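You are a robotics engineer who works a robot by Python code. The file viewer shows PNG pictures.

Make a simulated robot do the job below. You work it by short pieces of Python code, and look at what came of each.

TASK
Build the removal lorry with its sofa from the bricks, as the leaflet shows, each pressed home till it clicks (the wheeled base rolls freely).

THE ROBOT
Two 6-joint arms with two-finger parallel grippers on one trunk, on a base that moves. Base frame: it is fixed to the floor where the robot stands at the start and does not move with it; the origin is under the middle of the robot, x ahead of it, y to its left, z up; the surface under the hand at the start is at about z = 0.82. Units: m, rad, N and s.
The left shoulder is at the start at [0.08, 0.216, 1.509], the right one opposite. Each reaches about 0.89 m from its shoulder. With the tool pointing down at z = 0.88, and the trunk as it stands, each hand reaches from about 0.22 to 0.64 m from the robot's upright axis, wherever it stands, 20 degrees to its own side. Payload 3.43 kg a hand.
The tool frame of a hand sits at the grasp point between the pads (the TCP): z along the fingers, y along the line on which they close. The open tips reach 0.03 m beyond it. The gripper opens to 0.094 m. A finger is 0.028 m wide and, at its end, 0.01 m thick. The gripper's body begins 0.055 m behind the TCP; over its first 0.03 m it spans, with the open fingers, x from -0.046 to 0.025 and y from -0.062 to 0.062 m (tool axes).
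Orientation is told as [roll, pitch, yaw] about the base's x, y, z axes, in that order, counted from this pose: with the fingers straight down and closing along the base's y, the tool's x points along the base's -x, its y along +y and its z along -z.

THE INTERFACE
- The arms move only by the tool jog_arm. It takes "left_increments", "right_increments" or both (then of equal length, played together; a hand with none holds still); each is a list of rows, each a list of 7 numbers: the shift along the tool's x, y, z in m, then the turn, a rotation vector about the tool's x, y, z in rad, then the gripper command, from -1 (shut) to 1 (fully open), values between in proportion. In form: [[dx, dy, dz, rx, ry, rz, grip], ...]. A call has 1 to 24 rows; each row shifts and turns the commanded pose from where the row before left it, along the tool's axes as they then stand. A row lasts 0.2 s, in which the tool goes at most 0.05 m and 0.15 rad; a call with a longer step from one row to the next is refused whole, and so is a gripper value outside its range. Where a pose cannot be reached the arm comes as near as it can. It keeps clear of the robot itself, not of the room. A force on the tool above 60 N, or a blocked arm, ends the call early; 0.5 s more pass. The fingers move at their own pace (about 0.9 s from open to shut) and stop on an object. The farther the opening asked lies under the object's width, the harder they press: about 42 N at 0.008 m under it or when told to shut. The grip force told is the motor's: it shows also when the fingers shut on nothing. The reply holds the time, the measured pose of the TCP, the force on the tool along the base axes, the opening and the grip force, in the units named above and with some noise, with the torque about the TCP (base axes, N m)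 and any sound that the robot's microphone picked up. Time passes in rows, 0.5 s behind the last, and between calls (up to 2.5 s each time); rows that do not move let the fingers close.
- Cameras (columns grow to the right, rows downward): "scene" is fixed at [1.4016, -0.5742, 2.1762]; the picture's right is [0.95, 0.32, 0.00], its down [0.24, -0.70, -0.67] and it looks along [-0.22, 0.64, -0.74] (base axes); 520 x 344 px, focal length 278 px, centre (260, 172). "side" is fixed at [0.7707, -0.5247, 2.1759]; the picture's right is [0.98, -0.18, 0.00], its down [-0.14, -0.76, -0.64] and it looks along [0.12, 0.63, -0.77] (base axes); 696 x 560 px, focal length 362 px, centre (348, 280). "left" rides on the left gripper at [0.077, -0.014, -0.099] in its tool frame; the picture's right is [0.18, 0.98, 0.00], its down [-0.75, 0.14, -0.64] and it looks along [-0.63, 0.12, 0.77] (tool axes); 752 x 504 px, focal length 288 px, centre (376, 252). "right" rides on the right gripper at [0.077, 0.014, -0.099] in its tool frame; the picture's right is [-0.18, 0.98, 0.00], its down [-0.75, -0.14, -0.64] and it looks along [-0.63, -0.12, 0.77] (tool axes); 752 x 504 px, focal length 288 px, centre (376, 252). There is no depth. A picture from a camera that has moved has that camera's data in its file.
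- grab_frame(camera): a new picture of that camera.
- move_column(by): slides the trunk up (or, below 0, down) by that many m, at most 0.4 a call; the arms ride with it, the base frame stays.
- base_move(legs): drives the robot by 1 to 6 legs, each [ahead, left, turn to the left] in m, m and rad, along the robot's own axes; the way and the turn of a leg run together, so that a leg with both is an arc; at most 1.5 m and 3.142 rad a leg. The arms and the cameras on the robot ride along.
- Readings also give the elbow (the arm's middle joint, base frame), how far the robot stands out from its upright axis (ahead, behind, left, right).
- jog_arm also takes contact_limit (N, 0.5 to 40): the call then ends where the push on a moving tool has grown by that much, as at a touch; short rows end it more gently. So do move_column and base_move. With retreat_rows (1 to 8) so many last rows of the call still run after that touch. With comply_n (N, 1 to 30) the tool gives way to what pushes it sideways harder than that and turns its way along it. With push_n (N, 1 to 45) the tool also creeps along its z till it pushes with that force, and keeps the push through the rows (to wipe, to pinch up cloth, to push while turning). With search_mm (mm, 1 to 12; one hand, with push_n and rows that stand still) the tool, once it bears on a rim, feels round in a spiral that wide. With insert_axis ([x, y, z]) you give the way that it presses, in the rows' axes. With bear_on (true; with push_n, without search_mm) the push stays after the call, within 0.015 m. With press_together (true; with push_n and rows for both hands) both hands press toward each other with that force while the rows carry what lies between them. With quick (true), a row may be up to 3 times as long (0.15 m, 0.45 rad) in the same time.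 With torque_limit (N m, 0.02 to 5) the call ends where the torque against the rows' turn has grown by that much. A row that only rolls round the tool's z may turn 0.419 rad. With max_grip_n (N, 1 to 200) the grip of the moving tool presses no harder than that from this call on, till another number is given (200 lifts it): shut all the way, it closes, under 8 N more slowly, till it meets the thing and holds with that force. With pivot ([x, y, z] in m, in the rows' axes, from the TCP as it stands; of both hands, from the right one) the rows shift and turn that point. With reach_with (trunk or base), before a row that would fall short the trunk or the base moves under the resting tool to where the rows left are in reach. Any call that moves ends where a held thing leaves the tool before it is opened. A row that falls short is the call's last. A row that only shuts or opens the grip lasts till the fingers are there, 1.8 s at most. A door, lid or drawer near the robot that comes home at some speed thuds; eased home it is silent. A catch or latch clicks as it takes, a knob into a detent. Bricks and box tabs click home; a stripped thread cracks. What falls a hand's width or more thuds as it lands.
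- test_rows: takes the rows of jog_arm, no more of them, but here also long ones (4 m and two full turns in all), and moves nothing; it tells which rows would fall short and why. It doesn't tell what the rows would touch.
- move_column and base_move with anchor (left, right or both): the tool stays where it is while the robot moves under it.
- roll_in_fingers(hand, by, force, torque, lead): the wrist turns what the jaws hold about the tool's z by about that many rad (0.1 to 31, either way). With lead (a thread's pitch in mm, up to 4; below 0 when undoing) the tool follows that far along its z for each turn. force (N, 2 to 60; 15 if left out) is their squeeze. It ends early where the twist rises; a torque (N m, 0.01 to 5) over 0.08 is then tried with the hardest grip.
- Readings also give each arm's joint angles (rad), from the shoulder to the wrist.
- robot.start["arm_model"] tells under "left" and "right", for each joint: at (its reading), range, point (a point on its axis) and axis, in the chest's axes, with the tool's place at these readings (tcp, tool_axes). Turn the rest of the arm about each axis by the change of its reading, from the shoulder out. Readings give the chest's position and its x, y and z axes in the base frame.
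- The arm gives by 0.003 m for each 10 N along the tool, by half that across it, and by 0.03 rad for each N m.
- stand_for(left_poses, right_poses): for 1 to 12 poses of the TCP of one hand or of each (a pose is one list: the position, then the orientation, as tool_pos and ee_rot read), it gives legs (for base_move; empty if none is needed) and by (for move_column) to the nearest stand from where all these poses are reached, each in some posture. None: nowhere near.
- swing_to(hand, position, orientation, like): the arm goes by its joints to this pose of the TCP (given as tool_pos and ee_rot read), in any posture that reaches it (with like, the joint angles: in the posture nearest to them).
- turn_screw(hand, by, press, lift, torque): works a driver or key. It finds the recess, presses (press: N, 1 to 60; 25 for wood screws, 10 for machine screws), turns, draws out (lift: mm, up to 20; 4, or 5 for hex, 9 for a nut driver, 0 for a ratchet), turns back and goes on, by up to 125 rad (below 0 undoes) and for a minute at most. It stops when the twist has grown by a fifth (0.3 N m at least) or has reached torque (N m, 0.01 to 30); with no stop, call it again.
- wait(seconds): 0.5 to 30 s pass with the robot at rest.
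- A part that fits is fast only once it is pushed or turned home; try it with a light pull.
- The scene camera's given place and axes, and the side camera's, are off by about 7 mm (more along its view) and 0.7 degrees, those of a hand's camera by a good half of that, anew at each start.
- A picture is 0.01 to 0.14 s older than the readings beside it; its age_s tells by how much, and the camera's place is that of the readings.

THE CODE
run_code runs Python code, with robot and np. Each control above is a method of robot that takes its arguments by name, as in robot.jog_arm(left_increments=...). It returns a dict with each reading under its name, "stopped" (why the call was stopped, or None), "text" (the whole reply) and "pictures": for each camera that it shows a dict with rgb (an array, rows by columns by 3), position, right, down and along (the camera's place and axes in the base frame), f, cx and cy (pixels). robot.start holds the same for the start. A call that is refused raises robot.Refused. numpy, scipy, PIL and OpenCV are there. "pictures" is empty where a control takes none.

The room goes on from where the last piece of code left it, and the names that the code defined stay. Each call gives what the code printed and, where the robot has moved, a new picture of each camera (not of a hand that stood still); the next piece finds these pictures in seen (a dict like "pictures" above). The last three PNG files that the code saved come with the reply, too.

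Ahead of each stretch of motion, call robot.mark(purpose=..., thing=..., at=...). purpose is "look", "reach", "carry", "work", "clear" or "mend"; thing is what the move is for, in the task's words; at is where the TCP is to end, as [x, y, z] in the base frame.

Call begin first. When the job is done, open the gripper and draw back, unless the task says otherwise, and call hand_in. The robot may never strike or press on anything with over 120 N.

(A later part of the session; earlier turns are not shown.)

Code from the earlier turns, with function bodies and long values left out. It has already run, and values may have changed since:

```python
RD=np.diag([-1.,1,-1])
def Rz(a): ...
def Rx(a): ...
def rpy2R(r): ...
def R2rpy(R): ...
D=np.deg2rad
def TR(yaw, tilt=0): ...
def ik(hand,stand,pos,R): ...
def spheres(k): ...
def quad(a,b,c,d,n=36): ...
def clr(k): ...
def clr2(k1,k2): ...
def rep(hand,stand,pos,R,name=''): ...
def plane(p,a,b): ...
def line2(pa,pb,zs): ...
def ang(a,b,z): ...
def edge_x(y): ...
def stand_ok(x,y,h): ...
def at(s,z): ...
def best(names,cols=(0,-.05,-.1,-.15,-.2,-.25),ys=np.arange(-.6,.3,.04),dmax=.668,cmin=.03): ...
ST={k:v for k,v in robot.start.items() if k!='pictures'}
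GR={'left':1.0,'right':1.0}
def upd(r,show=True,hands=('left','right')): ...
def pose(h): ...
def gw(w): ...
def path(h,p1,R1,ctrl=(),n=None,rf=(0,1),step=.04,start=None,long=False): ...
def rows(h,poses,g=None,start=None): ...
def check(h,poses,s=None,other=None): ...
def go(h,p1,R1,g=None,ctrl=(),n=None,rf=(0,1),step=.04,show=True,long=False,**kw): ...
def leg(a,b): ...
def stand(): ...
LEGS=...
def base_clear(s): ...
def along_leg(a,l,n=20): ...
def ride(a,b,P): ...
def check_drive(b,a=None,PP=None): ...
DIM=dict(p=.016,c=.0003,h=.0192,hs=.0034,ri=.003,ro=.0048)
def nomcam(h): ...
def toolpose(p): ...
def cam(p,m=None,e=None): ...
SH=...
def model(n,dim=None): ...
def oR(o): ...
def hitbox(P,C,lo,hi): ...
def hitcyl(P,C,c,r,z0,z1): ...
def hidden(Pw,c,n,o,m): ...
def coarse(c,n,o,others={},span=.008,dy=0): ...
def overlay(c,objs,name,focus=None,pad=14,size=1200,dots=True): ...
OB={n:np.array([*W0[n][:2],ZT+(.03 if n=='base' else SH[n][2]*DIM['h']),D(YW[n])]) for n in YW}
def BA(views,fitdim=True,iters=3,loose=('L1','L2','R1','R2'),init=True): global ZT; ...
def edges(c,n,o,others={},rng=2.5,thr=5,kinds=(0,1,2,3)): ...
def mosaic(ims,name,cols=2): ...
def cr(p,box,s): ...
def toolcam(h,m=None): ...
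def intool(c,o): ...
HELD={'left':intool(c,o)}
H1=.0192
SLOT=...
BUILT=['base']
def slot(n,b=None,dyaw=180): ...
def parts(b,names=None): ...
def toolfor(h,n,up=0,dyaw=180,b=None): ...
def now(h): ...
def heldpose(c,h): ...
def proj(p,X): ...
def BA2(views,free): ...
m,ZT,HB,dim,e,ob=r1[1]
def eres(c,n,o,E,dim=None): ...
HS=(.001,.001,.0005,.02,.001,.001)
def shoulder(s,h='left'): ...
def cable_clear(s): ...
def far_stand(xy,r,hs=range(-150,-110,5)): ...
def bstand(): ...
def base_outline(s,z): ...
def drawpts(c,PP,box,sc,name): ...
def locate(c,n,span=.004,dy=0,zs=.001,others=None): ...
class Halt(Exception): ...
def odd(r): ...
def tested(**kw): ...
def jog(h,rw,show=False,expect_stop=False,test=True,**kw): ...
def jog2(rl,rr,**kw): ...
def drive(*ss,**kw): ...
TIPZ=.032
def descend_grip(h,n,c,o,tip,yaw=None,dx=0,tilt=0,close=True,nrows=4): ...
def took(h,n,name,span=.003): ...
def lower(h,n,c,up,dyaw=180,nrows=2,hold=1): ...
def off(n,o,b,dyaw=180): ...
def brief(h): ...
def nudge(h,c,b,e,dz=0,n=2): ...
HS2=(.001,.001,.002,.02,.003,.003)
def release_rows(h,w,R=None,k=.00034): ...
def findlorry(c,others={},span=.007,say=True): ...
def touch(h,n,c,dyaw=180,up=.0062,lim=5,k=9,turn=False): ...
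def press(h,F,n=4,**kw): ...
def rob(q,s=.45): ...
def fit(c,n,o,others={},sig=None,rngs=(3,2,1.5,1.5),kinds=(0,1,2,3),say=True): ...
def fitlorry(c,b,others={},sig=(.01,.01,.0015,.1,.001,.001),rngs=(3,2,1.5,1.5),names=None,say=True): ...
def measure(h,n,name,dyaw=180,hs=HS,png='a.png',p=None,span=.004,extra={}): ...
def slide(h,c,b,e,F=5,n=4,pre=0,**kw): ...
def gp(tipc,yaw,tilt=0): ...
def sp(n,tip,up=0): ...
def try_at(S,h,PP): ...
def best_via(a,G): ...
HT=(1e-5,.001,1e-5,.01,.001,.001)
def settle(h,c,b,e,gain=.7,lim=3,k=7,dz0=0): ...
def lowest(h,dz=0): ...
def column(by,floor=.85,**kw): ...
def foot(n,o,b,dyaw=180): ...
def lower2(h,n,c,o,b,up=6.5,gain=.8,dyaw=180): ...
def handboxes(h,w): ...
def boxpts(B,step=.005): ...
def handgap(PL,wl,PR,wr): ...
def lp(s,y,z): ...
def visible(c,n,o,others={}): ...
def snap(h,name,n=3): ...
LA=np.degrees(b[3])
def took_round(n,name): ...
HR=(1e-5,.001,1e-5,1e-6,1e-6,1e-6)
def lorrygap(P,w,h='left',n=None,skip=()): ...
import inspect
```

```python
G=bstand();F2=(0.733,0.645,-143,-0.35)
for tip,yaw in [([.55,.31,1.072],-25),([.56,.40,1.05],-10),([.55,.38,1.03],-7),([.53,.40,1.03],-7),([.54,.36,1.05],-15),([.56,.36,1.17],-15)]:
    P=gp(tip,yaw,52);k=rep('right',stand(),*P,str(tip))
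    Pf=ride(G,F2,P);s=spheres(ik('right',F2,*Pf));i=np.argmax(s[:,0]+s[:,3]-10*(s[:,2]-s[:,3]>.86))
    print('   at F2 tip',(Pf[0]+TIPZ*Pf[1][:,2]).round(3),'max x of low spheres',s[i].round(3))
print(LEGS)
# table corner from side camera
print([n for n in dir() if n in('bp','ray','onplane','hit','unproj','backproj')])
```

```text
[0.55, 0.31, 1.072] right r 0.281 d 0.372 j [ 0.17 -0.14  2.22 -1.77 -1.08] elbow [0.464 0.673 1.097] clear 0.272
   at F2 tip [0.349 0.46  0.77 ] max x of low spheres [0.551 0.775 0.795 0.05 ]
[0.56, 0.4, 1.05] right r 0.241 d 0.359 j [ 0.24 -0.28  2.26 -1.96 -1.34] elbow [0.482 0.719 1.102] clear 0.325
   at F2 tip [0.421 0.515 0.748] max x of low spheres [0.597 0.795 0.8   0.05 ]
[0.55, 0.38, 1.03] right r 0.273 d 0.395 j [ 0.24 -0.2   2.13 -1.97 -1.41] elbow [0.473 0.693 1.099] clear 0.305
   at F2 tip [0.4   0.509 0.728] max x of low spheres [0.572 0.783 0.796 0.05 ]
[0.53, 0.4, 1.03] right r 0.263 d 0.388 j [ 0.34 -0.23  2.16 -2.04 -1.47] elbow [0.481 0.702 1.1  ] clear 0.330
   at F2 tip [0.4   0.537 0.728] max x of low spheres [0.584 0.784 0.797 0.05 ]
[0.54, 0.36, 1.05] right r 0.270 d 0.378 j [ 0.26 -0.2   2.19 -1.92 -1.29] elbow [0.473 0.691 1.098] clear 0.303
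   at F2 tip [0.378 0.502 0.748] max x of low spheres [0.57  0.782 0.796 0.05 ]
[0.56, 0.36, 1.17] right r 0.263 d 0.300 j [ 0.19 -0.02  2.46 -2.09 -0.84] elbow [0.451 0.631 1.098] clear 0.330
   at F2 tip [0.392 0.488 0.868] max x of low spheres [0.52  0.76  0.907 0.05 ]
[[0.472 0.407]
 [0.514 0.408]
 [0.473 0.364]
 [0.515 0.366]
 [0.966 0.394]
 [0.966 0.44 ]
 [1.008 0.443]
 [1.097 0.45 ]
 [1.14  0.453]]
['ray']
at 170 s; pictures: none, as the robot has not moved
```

```python
LA=float(np.degrees(OB['base'][3]))
OB['rr1'][3]=D(LA-180)
pl,Rl=pose('left');pr,Rr=pose('right')
rel=release_rows('left',.026);dz=2*(Rl@np.array(rel[0][:3]))
pl1=pl+[0,0,0]   # commanded pose after unloading = measured pose
Pw=gp([.55,.31,1.072],-25,52)
psr=path('right',*Pw,ctrl=[pr-.09*Rr[:,2],pr-.16*Rr[:,2]],rf=(.25,1),n=10)
Rt=TR(LA-180);hov=np.array([*OB['rr1'][:2],.853])+Rz(D(LA-180))@[-.0085,0,0]
Ph=gp(hov,LA-180)
psl=path('left',*Ph,ctrl=[pl+[0,.004,.065],Ph[0]+[0.02,-.02,.085],Ph[0]+[0,0,.04]],n=11,start=(pl1,Rl))
psr2=psr+[psr[-1]]*(len(psl)-len(psr))
check('left',psl,other=psr2);check('right',psr2,other=psl)
for a,b_ in zip(psl,psr2): print(a[0].round(3),b_[0].round(3),'hands %.3f'%handgap(a,.03,b_,.046),'lorry L',lorrygap(a,.028),'R',lorrygap(b_,.046,'right'))
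rl=rel+rows('left',psl,g=[gw(.026)]*3+[gw(.032)]*(len(psl)-3),start=(pl1,Rl))
rr=[[0]*6+[GR['right']]]*2+[[0]*6+[gw(.046)]]+rows('right',psr2,g=gw(.046))
print(tested(left_increments=rl,right_increments=rr))
```

```text
left 11 rows; dmax 0.468 leaflets 0.254 other arm 0.012 jmin [-0.69 -0.21  1.86 -1.88  0.22] jmax [-0.22 -0.2   2.08 -1.66  0.69]
right 11 rows; dmax 0.495 leaflets 0.272 other arm 0.012 jmin [-0.58 -0.41  1.75 -1.77 -1.35] jmax [ 0.17 -0.14  2.22 -1.03 -1.08]
[0.795 0.343 0.918] [0.726 0.43  0.899] hands 0.033 lorry L 0.0034 R 0.0069
[0.79  0.346 0.933] [0.701 0.432 0.918] hands 0.040 lorry L 0.007 R 0.0234
[0.777 0.354 0.947] [0.672 0.431 0.943] hands 0.046 lorry L 0.0208 R 0.0615
[0.759 0.364 0.954] [0.643 0.425 0.968] hands 0.055 lorry L 0.0286 R 0.0967
[0.741 0.374 0.954] [0.616 0.413 0.993] hands 0.043 lorry L 0.0374 R 0.1298
[0.724 0.384 0.95 ] [0.592 0.395 1.018] hands 0.030 lorry L 0.0291 R 0.1612
[0.707 0.394 0.941] [0.57  0.374 1.042] hands 0.031 lorry L 0.0222 R 0.1919
[0.694 0.403 0.927] [0.55  0.351 1.065] hands 0.047 lorry L 0.028 R 0.2184
[0.685 0.409 0.91 ] [0.534 0.331 1.083] hands 0.072 lorry L 0.0284 R 0.2376
[0.682 0.411 0.893] [0.527 0.321 1.092] hands 0.082 lorry L 0.0307 R 0.2476
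[0.682 0.412 0.885] [0.527 0.321 1.092] hands 0.082 lorry L 0.0311 R 0.2476
every row is in reach
at 170 s; pictures: scene, side
```

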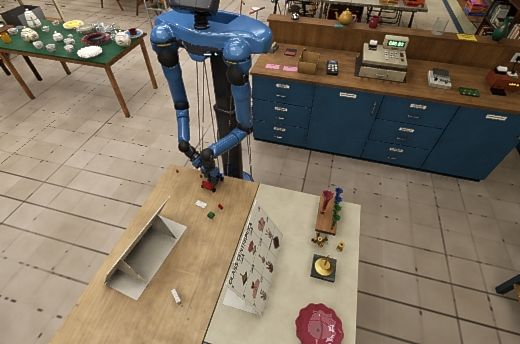

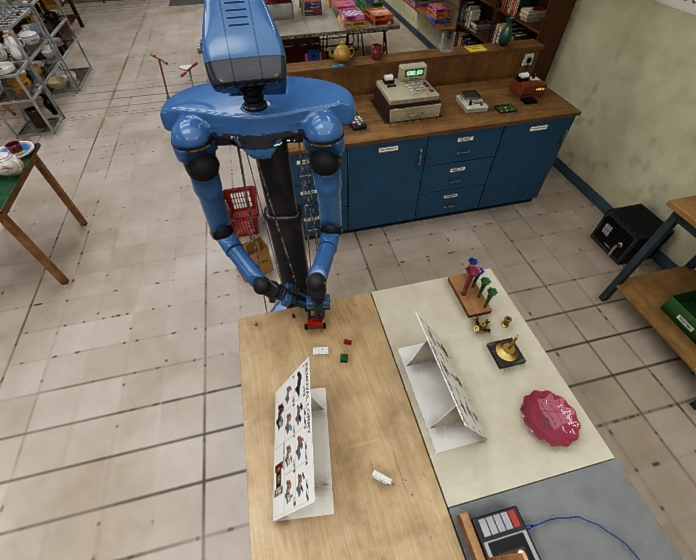

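```python
psr=path('right',*Pw,ctrl=[pr-.09*Rr[:,2],pr-.16*Rr[:,2]],rf=(.25,1),n=9)
psl=path('left',*Ph,ctrl=[pl+[0,.004,.07],Ph[0]+[0.03,-.02,.085],Ph[0]+[0,0,.04]],n=13,start=(pl1,Rl))
psr2=psr+[psr[-1]]*(len(psl)-len(psr))
print(min(handgap(a,.03,b_,.046) for a,b_ in zip(psl,psr2)),[lorrygap(a,.028) for a in psl[:4]],lorrygap((pr,Rr),.046,'right'))
robot.mark(purpose='clear',thing='red round brick and lorry',at=[float(v) for v in pl])
jog2(rel,[[0]*6+[GR['right']]]*2+[[0]*6+[gw(.046)]])
rl=rows('left',psl,g=[gw(.026)]*3+[gw(.032)]*(len(psl)-3));rr=rows('right',psr2,g=gw(.046))
robot.mark(purpose='reach',thing='second red round brick',at=[float(v) for v in Ph[0]])
jog2(rl,rr)
c=cam(snap('left','L67'));o=locate(c,'rr1',zs=.0005);b=findlorry(c);overlay(c,{'rr1':o,**parts(b)},'a.png',pad=20)
```

```text
0.034546209719606674 [0.0032, 0.0043, 0.0177, 0.0267] 0.0007
left t 170.9 pos [0.7956, 0.3418, 0.907] rot [0.0, 0.001, -1.689] F [-0.5, -0.6, 0.3] T [-0.03, 0.01, 0.03] w 0.0261 0.0 chest [0.6845, 0.7114, 1.4609]
right t 170.9 pos [0.7379, 0.4289, 0.8892] rot [0.003, -0.908, -0.12] F [0.1, -0.3, 0.2] T [-0.01, -0.02, -0.05] w 0.0461 0.0 chest [0.6845, 0.7114, 1.4609]
left t 173.9 pos [0.682, 0.4128, 0.8865] rot [0.001, -0.001, -1.689] F [0.1, -0.4, -0.3] T [0.04, 0.01, -0.01] w 0.0321 0.0 chest [0.6847, 0.7115, 1.461]
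right t 173.9 pos [0.5284, 0.3188, 1.0916] rot [0.008, -0.905, -0.436] F [-0.1, 0.1, 0.2] T [0.03, 0.01, -0.01] w 0.0461 0.1 chest [0.6847, 0.7115, 1.461]
rr1 [679.7  404.27 838.19] [-96.6   0.   -0. ] n 56 med 0.18
lorry [775.15 377.85 850.31] [83.42  0.04  0.03] {'base': (18, 0.18), 'blue24': (98, 0.22), 'tan': (70, 0.25), 'blue14': (115, 0.19)}
at 174 s; pictures: scene, right, left, side, a.png
```

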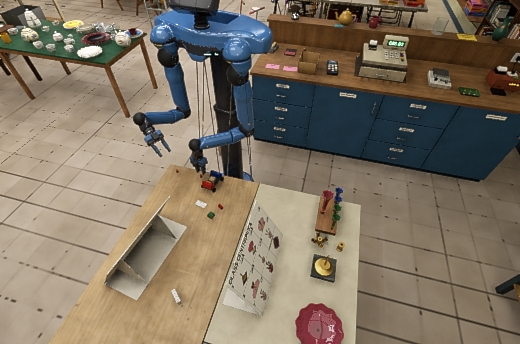

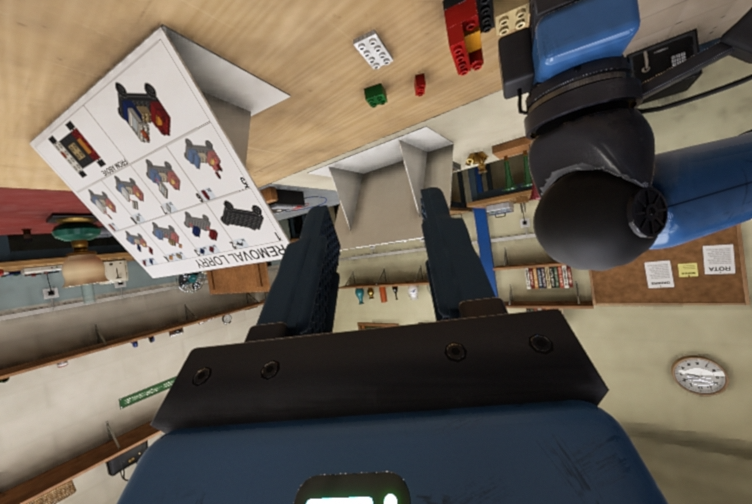

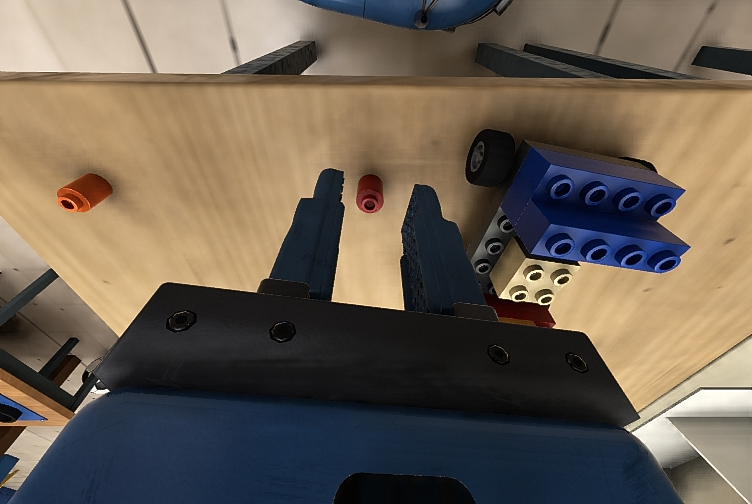

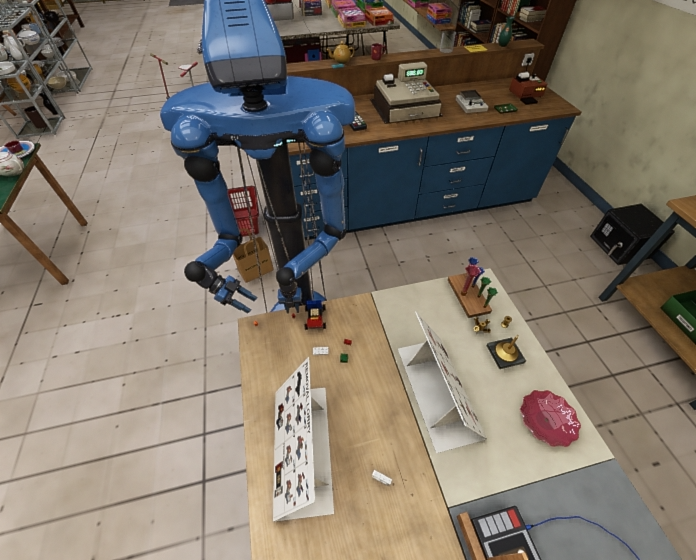

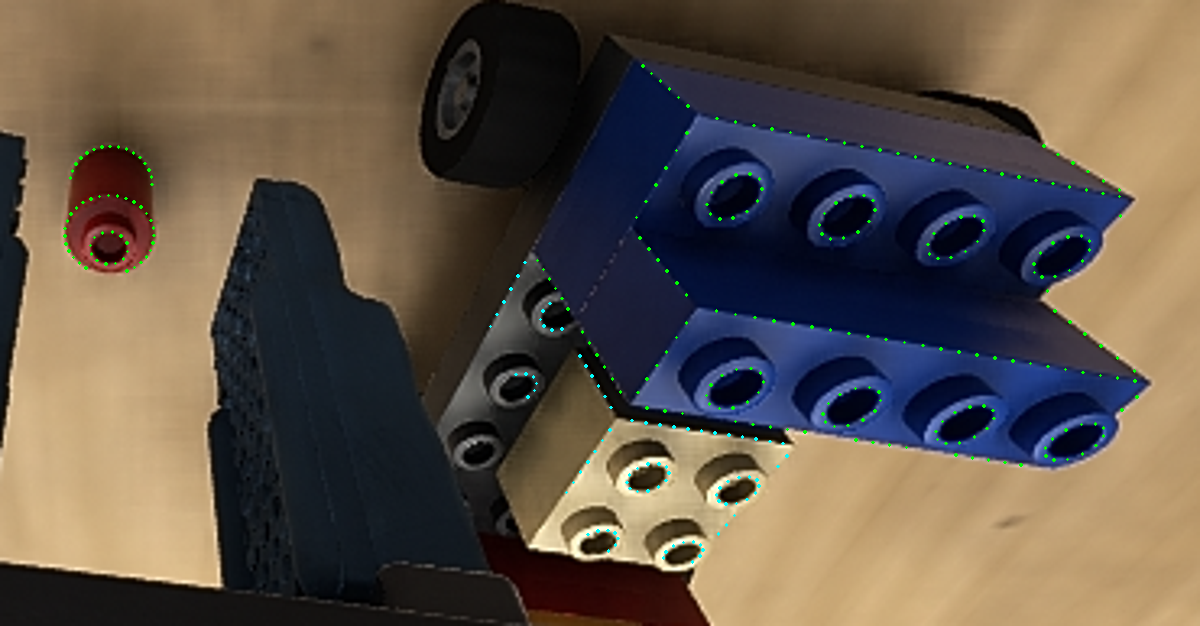

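```python
OB['rr1']=o[:4].copy();OB['base'][:2]=b[:2]
robot.mark(purpose='reach',thing='second red round brick',at=[float(o[0]),float(o[1]+.0085),.86])
descend_grip('left','rr1',c,o,.0088,yaw=LA-180,dx=.0085)
c,o=took_round('rr1','L68')
```

```text
left 4 rows; dmax 0.488 leaflets 0.310 other arm 0.084 jmin [-0.71 -0.2   1.77 -1.65  0.71] jmax [-0.71 -0.19  1.85 -1.58  0.71]
left t 175.8 pos [0.6811, 0.4093, 0.8593] rot [0.001, -0.001, -1.679] F [0.4, -0.5, 0.5] T [0.02, -0.01, 0.03] w 0.0143 41.5 chest [0.6846, 0.7115, 1.461]
   !!  {'left_mean force': [0.14, 0.21, 0.03], 'right_mean force': [0.17, 0.24, -0.06]}
rr1 [680.68 403.43 837.9 ] [-96.6  -0.   -0. ] n 16 med 0.28
  in tool mm [-8.45  0.87 20.28] rot deg [ 0.04 -0.03  0.27]
at 176 s; pictures: scene, left, side, a.png
```

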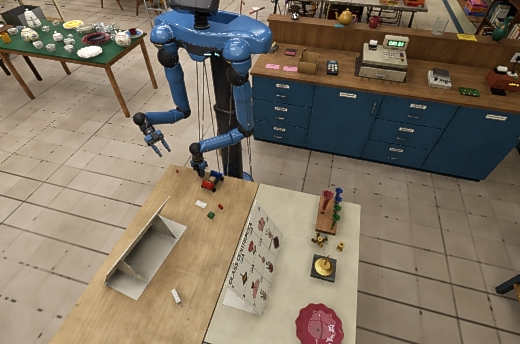

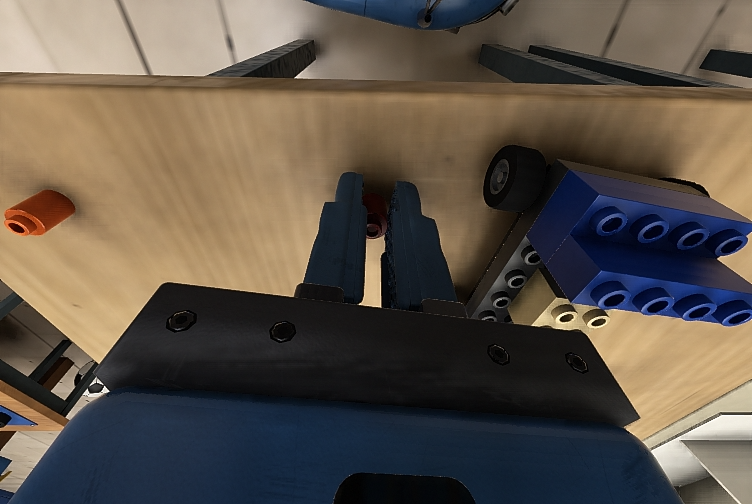

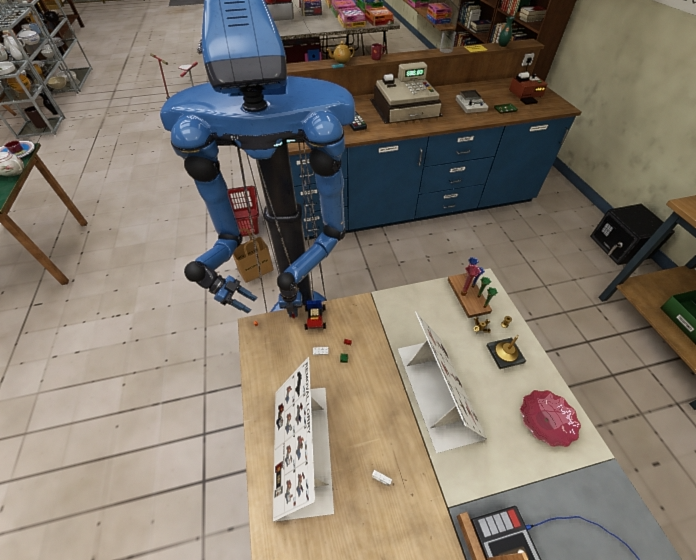

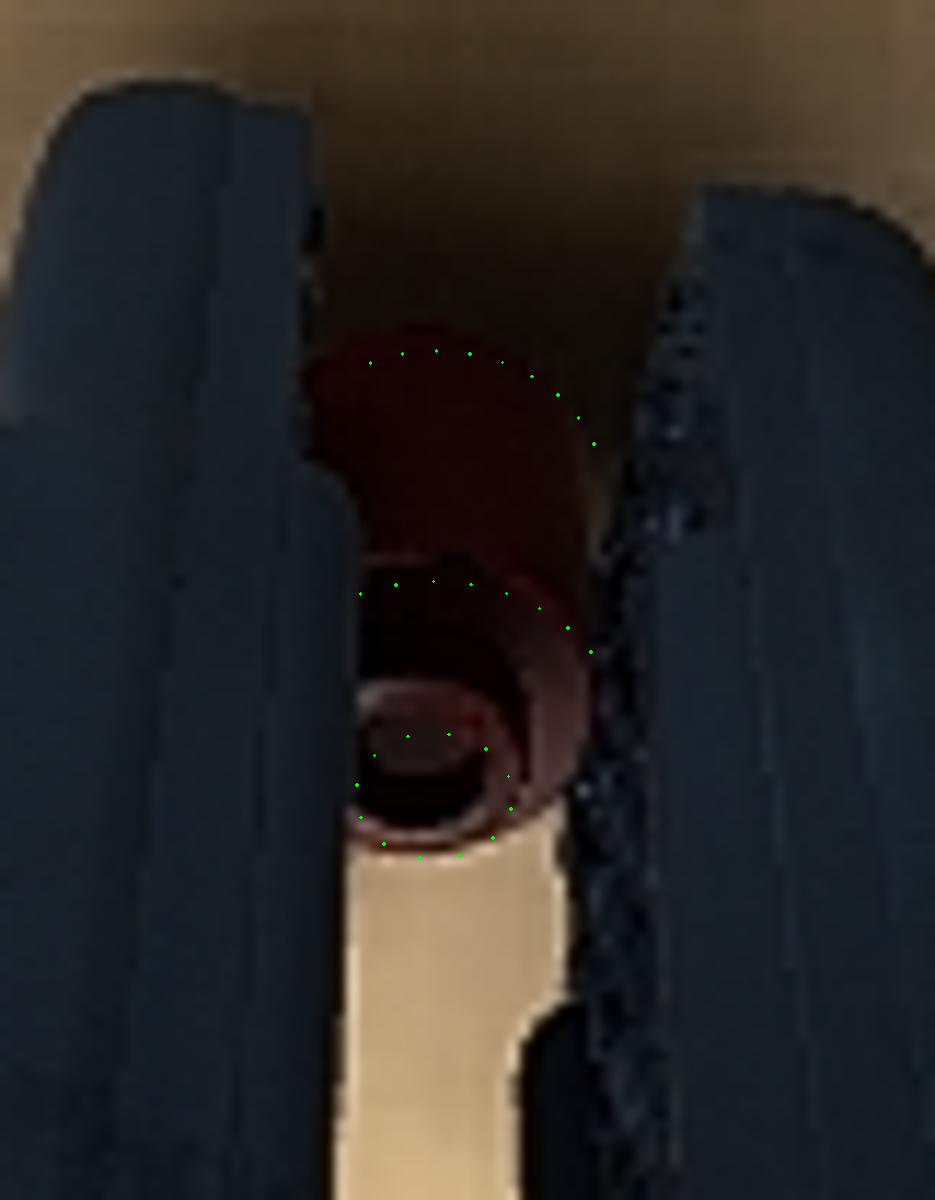

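```python
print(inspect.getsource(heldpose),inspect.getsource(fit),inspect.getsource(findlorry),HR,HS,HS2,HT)
for x in(-.0062,-.0068,-.0074):
    HELD['left']=(np.array([x,-.00017,.0203]),RD)
    o=fit(c,'rr1',heldpose(c,'left'),parts(OB['base']),sig=[.01,.01,1e-5,.2,.001,.001]);hd=intool(c,o)
overlay(c,{'rr1':o},'a.png',pad=30)
```

```text
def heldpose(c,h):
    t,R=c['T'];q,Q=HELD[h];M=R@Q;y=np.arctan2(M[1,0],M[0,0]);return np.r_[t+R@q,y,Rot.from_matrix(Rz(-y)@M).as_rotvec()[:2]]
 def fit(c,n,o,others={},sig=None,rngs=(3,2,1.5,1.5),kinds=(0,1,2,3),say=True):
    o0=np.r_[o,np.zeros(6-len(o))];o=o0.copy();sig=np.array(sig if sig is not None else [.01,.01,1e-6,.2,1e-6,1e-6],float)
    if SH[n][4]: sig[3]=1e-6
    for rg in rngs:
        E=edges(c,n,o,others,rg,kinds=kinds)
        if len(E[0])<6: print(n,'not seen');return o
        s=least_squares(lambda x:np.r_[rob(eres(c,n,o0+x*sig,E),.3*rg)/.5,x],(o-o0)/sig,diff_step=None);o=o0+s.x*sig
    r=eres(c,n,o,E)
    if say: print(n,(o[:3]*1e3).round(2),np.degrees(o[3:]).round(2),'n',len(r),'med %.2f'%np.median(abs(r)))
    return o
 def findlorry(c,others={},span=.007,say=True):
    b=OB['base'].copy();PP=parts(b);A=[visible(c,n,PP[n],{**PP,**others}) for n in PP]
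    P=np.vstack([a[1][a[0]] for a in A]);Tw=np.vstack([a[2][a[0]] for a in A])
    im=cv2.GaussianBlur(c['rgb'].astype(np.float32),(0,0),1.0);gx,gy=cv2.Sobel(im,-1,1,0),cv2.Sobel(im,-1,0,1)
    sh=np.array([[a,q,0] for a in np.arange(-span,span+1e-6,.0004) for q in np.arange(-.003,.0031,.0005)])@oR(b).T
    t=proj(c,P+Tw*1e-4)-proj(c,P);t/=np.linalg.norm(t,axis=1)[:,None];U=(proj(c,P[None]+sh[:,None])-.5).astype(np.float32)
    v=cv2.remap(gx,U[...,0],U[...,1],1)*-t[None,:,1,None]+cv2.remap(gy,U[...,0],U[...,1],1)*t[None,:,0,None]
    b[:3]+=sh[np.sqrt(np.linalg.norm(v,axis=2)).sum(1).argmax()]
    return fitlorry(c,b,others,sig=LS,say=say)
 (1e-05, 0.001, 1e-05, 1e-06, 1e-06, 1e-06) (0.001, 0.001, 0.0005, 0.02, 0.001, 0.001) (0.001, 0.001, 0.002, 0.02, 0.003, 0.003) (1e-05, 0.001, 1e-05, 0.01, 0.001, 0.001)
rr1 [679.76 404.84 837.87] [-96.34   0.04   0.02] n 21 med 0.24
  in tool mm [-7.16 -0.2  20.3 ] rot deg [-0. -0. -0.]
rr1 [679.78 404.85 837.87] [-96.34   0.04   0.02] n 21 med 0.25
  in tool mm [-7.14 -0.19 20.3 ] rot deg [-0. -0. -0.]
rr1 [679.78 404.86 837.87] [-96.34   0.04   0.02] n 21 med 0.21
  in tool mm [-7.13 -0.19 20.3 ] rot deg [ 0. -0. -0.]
at 176 s; pictures: a.png
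```

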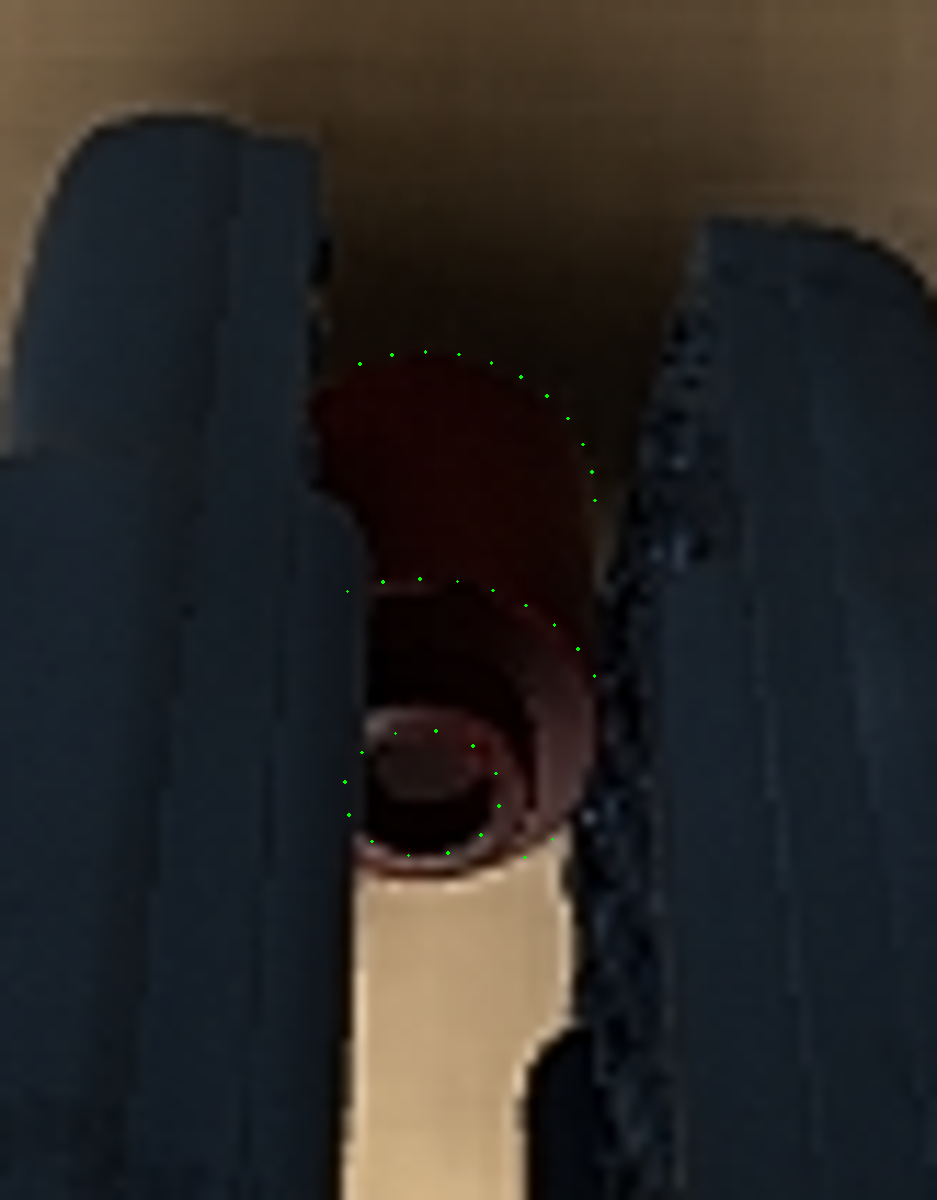

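```python
HELD['left']=(np.array([-.00714,-.00017,.0203]),RD);del OB['rr1']
p1,R1=toolfor('left','rr1',.012);p1=p1+oR(OB['base'])@[.004,0,0]
p0,_=pose('left')
ps=path('left',p1,R1,ctrl=[p0+[0,0,.06],p1+[-.01,.012,.035]],n=8);check('left',ps)
print([lorrygap(P,.016,n='rr1') for P in ps])
assert min(lorrygap(P,.016,n='rr1') for P in ps)>.0035
robot.mark(purpose='carry',thing='second red round brick',at=[float(v) for v in toolfor('left','rr1')[0]])
jog('left',rows('left',ps)+[[0]*6+[-1]])
c,o,b=measure('left','rr1','L69',hs=(.001,.001,1e-5,1e-6,1e-6,1e-6),span=.006)
```

```text
left 8 rows; dmax 0.483 leaflets 0.256 other arm 0.082 jmin [-0.69 -0.2   1.8  -1.82  0.39] jmax [-0.39 -0.18  2.   -1.61  0.7 ]
[0.0345, 0.0326, 0.0244, 0.0239, 0.0246, 0.017, 0.0077, 0.0046]
left t 177.8 pos [0.7494, 0.3519, 0.9206] rot [-0.002, 0.001, -1.69] F [0.0, -0.3, -0.2] T [-0.03, 0.04, 0.01] w 0.0143 42.4 chest [0.6846, 0.7114, 1.461]
rr1 [747.41 346.52 900.51] [-96.84  -0.08  -0.02] n 29 med 0.30
  in tool mm [-7.36 -0.15 20.3 ] rot deg [-0. -0. -0.]
lorry [775.27 377.71 850.14] [83.46  0.    0.07] {'base': (165, 0.17), 'red24': (10, 0.25), 'blue24': (17, 0.16), 'tan': (114, 0.21), 'tile': (2, 0.24), 'blue14': (112, 0.35), 'red14': (10, 0.36), 'rr2': (10, 0.37)}
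  part minus slot (lorry axes) mm [ 5.71  0.17 11.93] foot [ 5.73  0.2  11.93] rot deg [ 0.07 -0.05 -0.3 ]
at 178 s; pictures: scene, left, side, a.png
```

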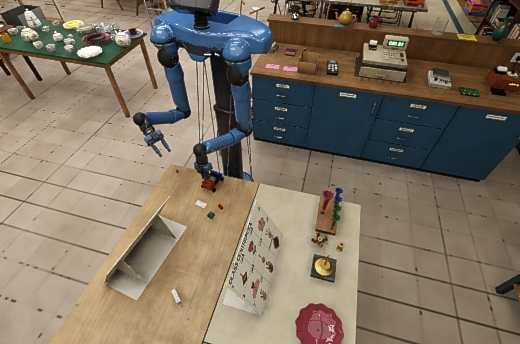

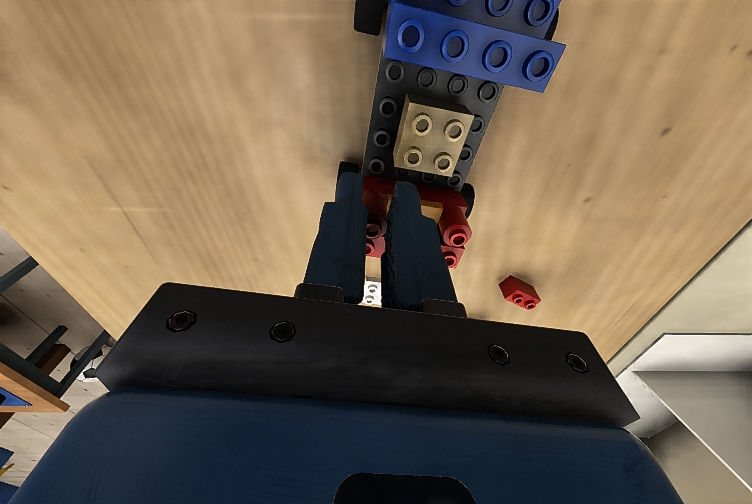

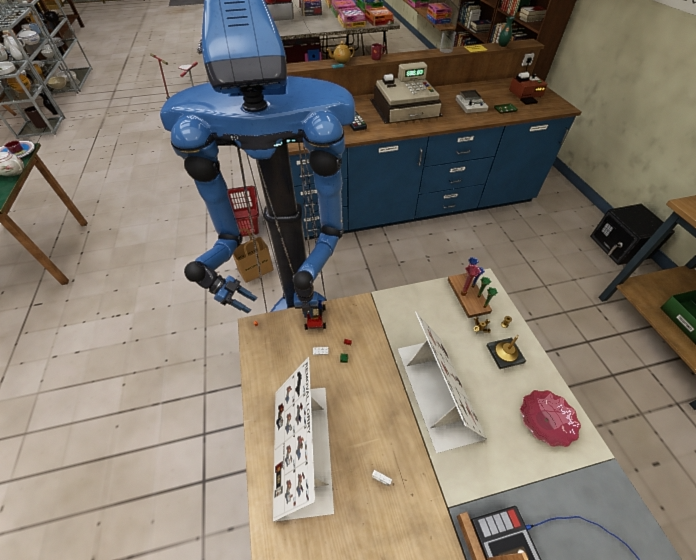

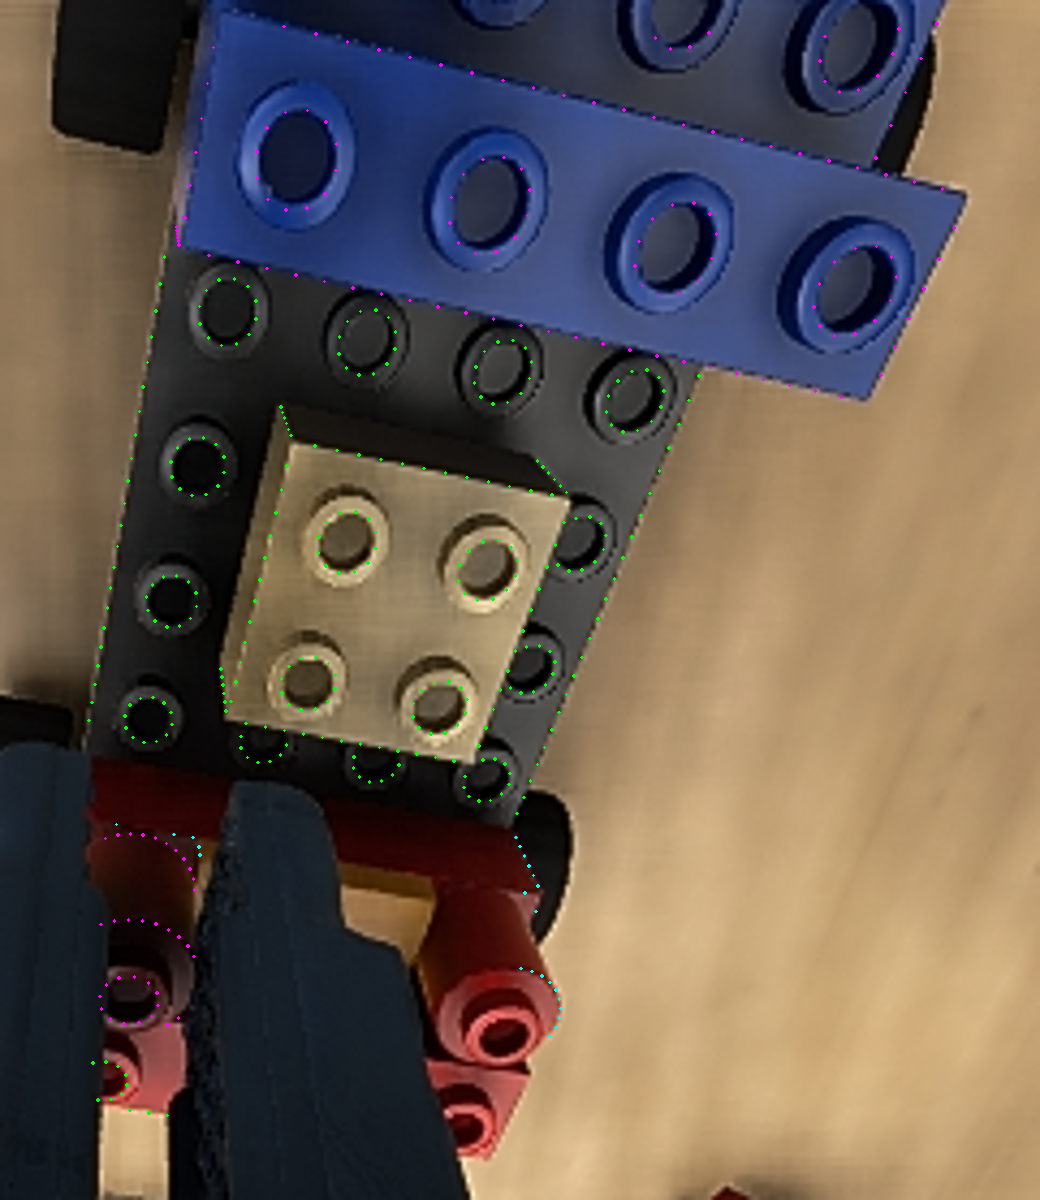

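```python
lower2('left','rr1',c,o,b,up=7.5,gain=.85)
c,o,b=measure('left','rr1','L70',hs=(.0003,.001,1e-5,1e-6,1e-6,1e-6))
```

```text
left t 178.5 pos [0.7486, 0.3476, 0.916] rot [-0.002, 0.001, -1.69] F [-0.8, -0.2, -0.2] T [0.01, -0.06, -0.03] w 0.0143 41.8 chest [0.6846, 0.7113, 1.461]
rr1 [746.97 341.16 896.18] [-96.74  -0.09   0.06] n 27 med 0.17
  in tool mm [-7.42 -0.21 20.3 ] rot deg [-0.  0.  0.]
lorry [775.52 377.12 850.06] [83.46 -0.    0.05] {'base': (160, 0.17), 'red24': (14, 0.13), 'blue24': (4, 0.3), 'tan': (114, 0.21), 'tile': (3, 0.5), 'blue14': (101, 0.39), 'red14': (10, 0.47), 'rr2': (16, 0.25)}
  part minus slot (lorry axes) mm [0.91 0.31 7.69] foot [0.95 0.34 7.69] rot deg [ 0.09 -0.12 -0.2 ]
at 179 s; pictures: scene, left, side, a.png
```

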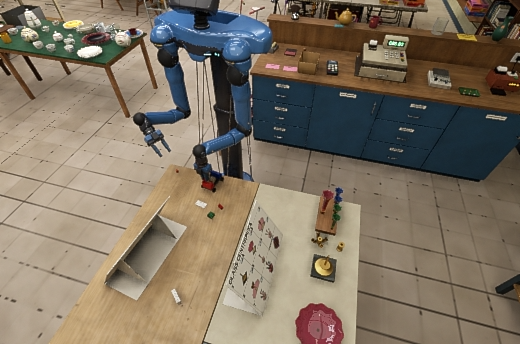

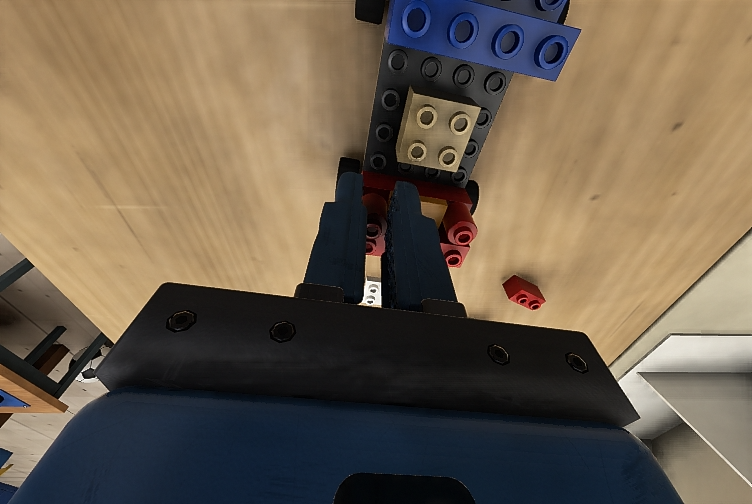

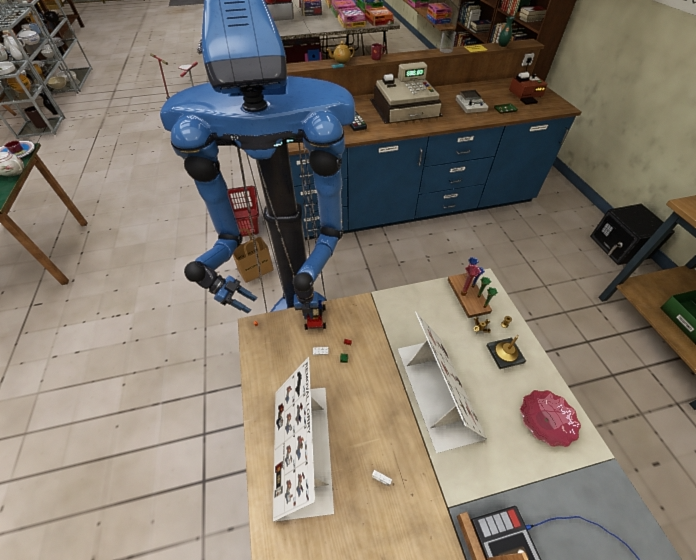

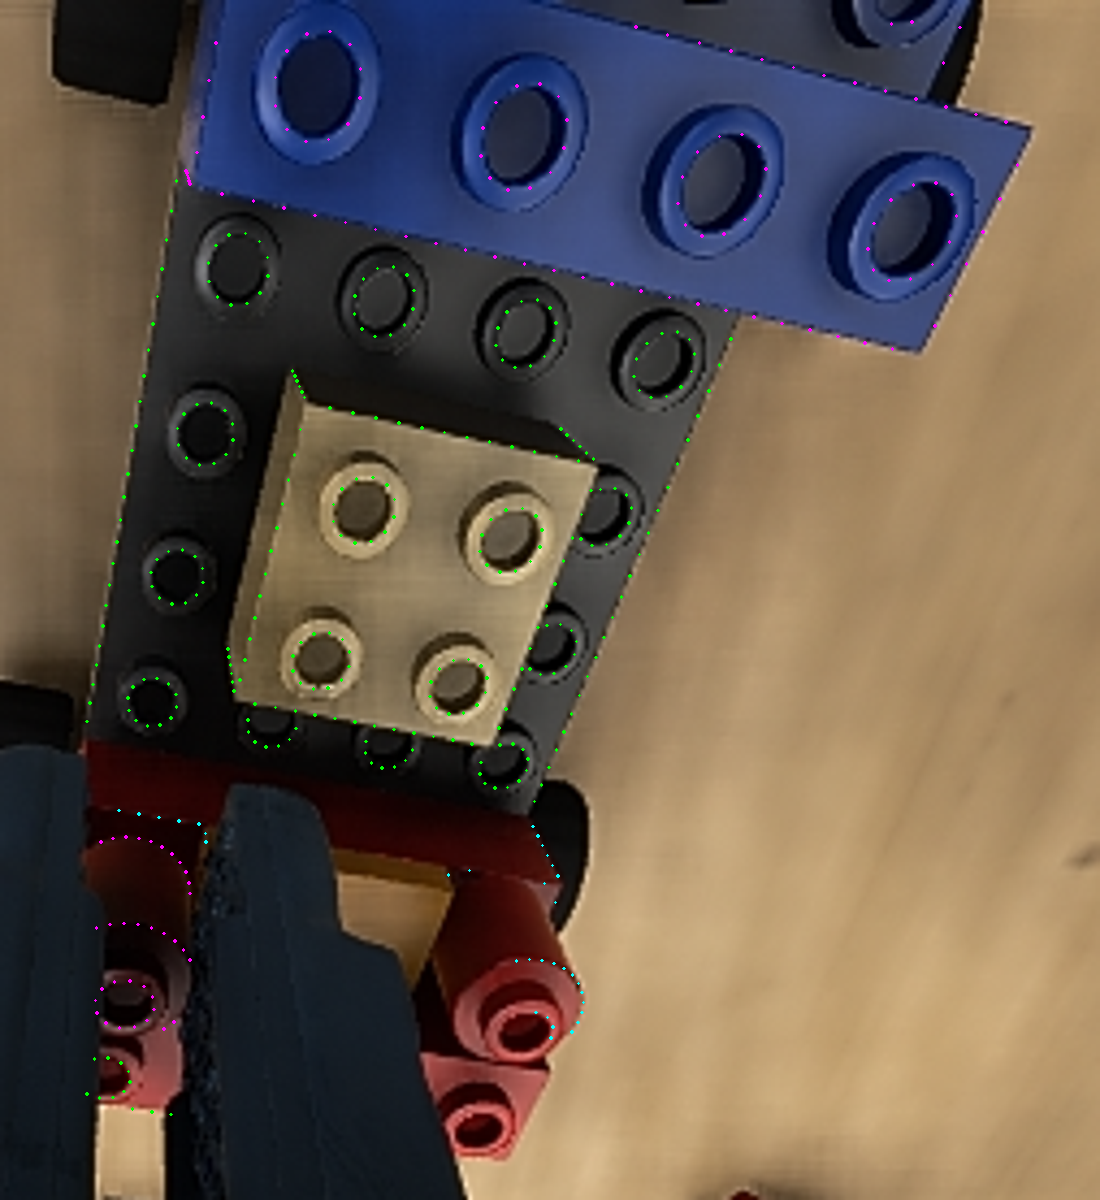

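```python
settle('left',c,b,foot('rr1',o,b),gain=.8,lim=2.5,k=7,dz0=-.0012)
c,o,b=measure('left','rr1','L71',hs=HR)
```

```text
left t 180.5 pos [0.7479, 0.3471, 0.9121] rot [-0.002, 0.001, -1.69] F [0.0, -0.5, -0.1] T [0.01, 0.01, -0.01] w 0.0143 42.6 chest [0.6846, 0.7113, 1.461]
   !! stopped in row 7 (left hand): the force on the tool changed by as much as was asked; the commanded pose now li {}
rr1 [746.58 340.82 892.59] [-96.81  -0.13   0.05] n 26 med 0.21
  in tool mm [-7.45 -0.2  20.3 ] rot deg [-0.  0.  0.]
lorry [774.9  377.39 850.29] [83.19  0.01  0.06] {'base': (154, 0.16), 'red24': (13, 0.27), 'blue24': (1, 0.63), 'tan': (114, 0.25), 'tile': (2, 0.18), 'blue14': (98, 0.3), 'red14': (10, 0.29), 'rr2': (16, 0.21)}
  part minus slot (lorry axes) mm [ 0.22 -0.17  3.85] foot [ 0.25 -0.13  3.85] rot deg [ 0.12 -0.11 -0.  ]
at 180 s; pictures: scene, left, side, a.png
```

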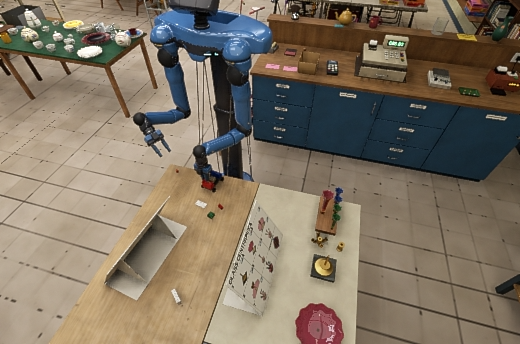

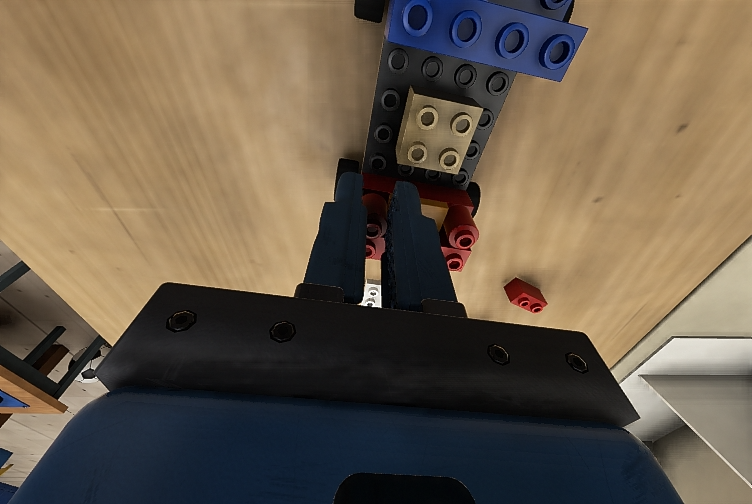

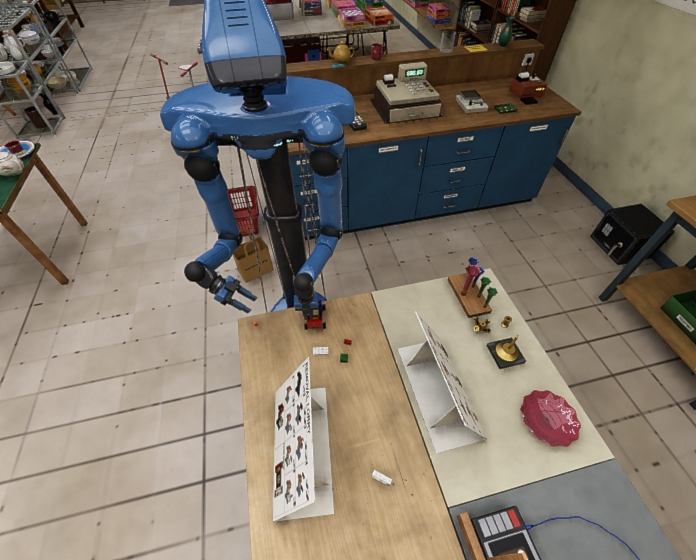

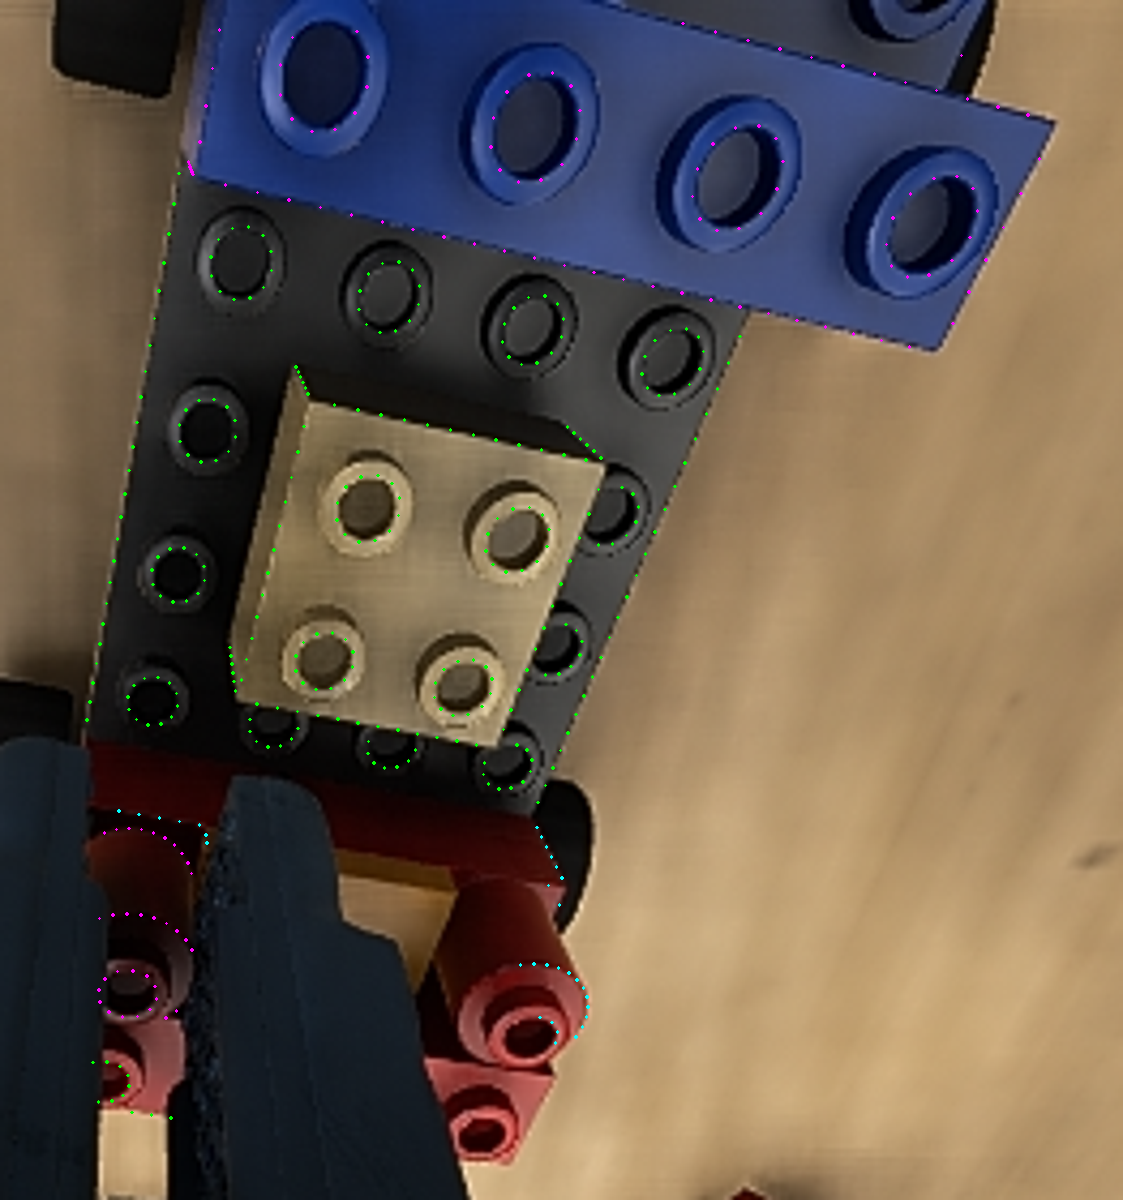

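```python
robot.mark(purpose='work',thing='second red round brick (sofa arm)',at=[float(v) for v in pose('left')[0]-[0,0,.004]])
print(press('left',12,5))
c,o,b=measure('left','rr1','L72',hs=HR)
```

```text
left t 181.6 pos [0.7471, 0.3472, 0.9096] rot [-0.002, -0.004, -1.69] F [0.2, 0.2, 12.3] T [-0.02, -0.01, 0.03] w 0.0143 42.3 chest [0.6827, 0.7126, 1.4601]
   !!  {'left_mean force': [0.92, -0.17, 7.29], 'right_mean force': [-0.09, 0.17, -0.12], 'heard': 'click'}
True
rr1 [746.97 341.85 889.46] [-96.83  -0.18  -0.27] n 25 med 0.22
  in tool mm [-7.35 -0.22 20.3 ] rot deg [-0. -0. -0.]
lorry [775.37 378.19 850.56] [83.14  0.03  0.06] {'base': (156, 0.18), 'red24': (10, 0.31), 'blue24': (1, 0.61), 'tan': (114, 0.24), 'blue14': (99, 0.24), 'red14': (11, 0.5), 'rr2': (15, 0.25)}
  part minus slot (lorry axes) mm [ 0.42 -0.09  0.44] foot [ 0.35 -0.04  0.44] rot deg [0.16 0.21 0.03]
at 182 s; pictures: scene, left, side, a.png
```

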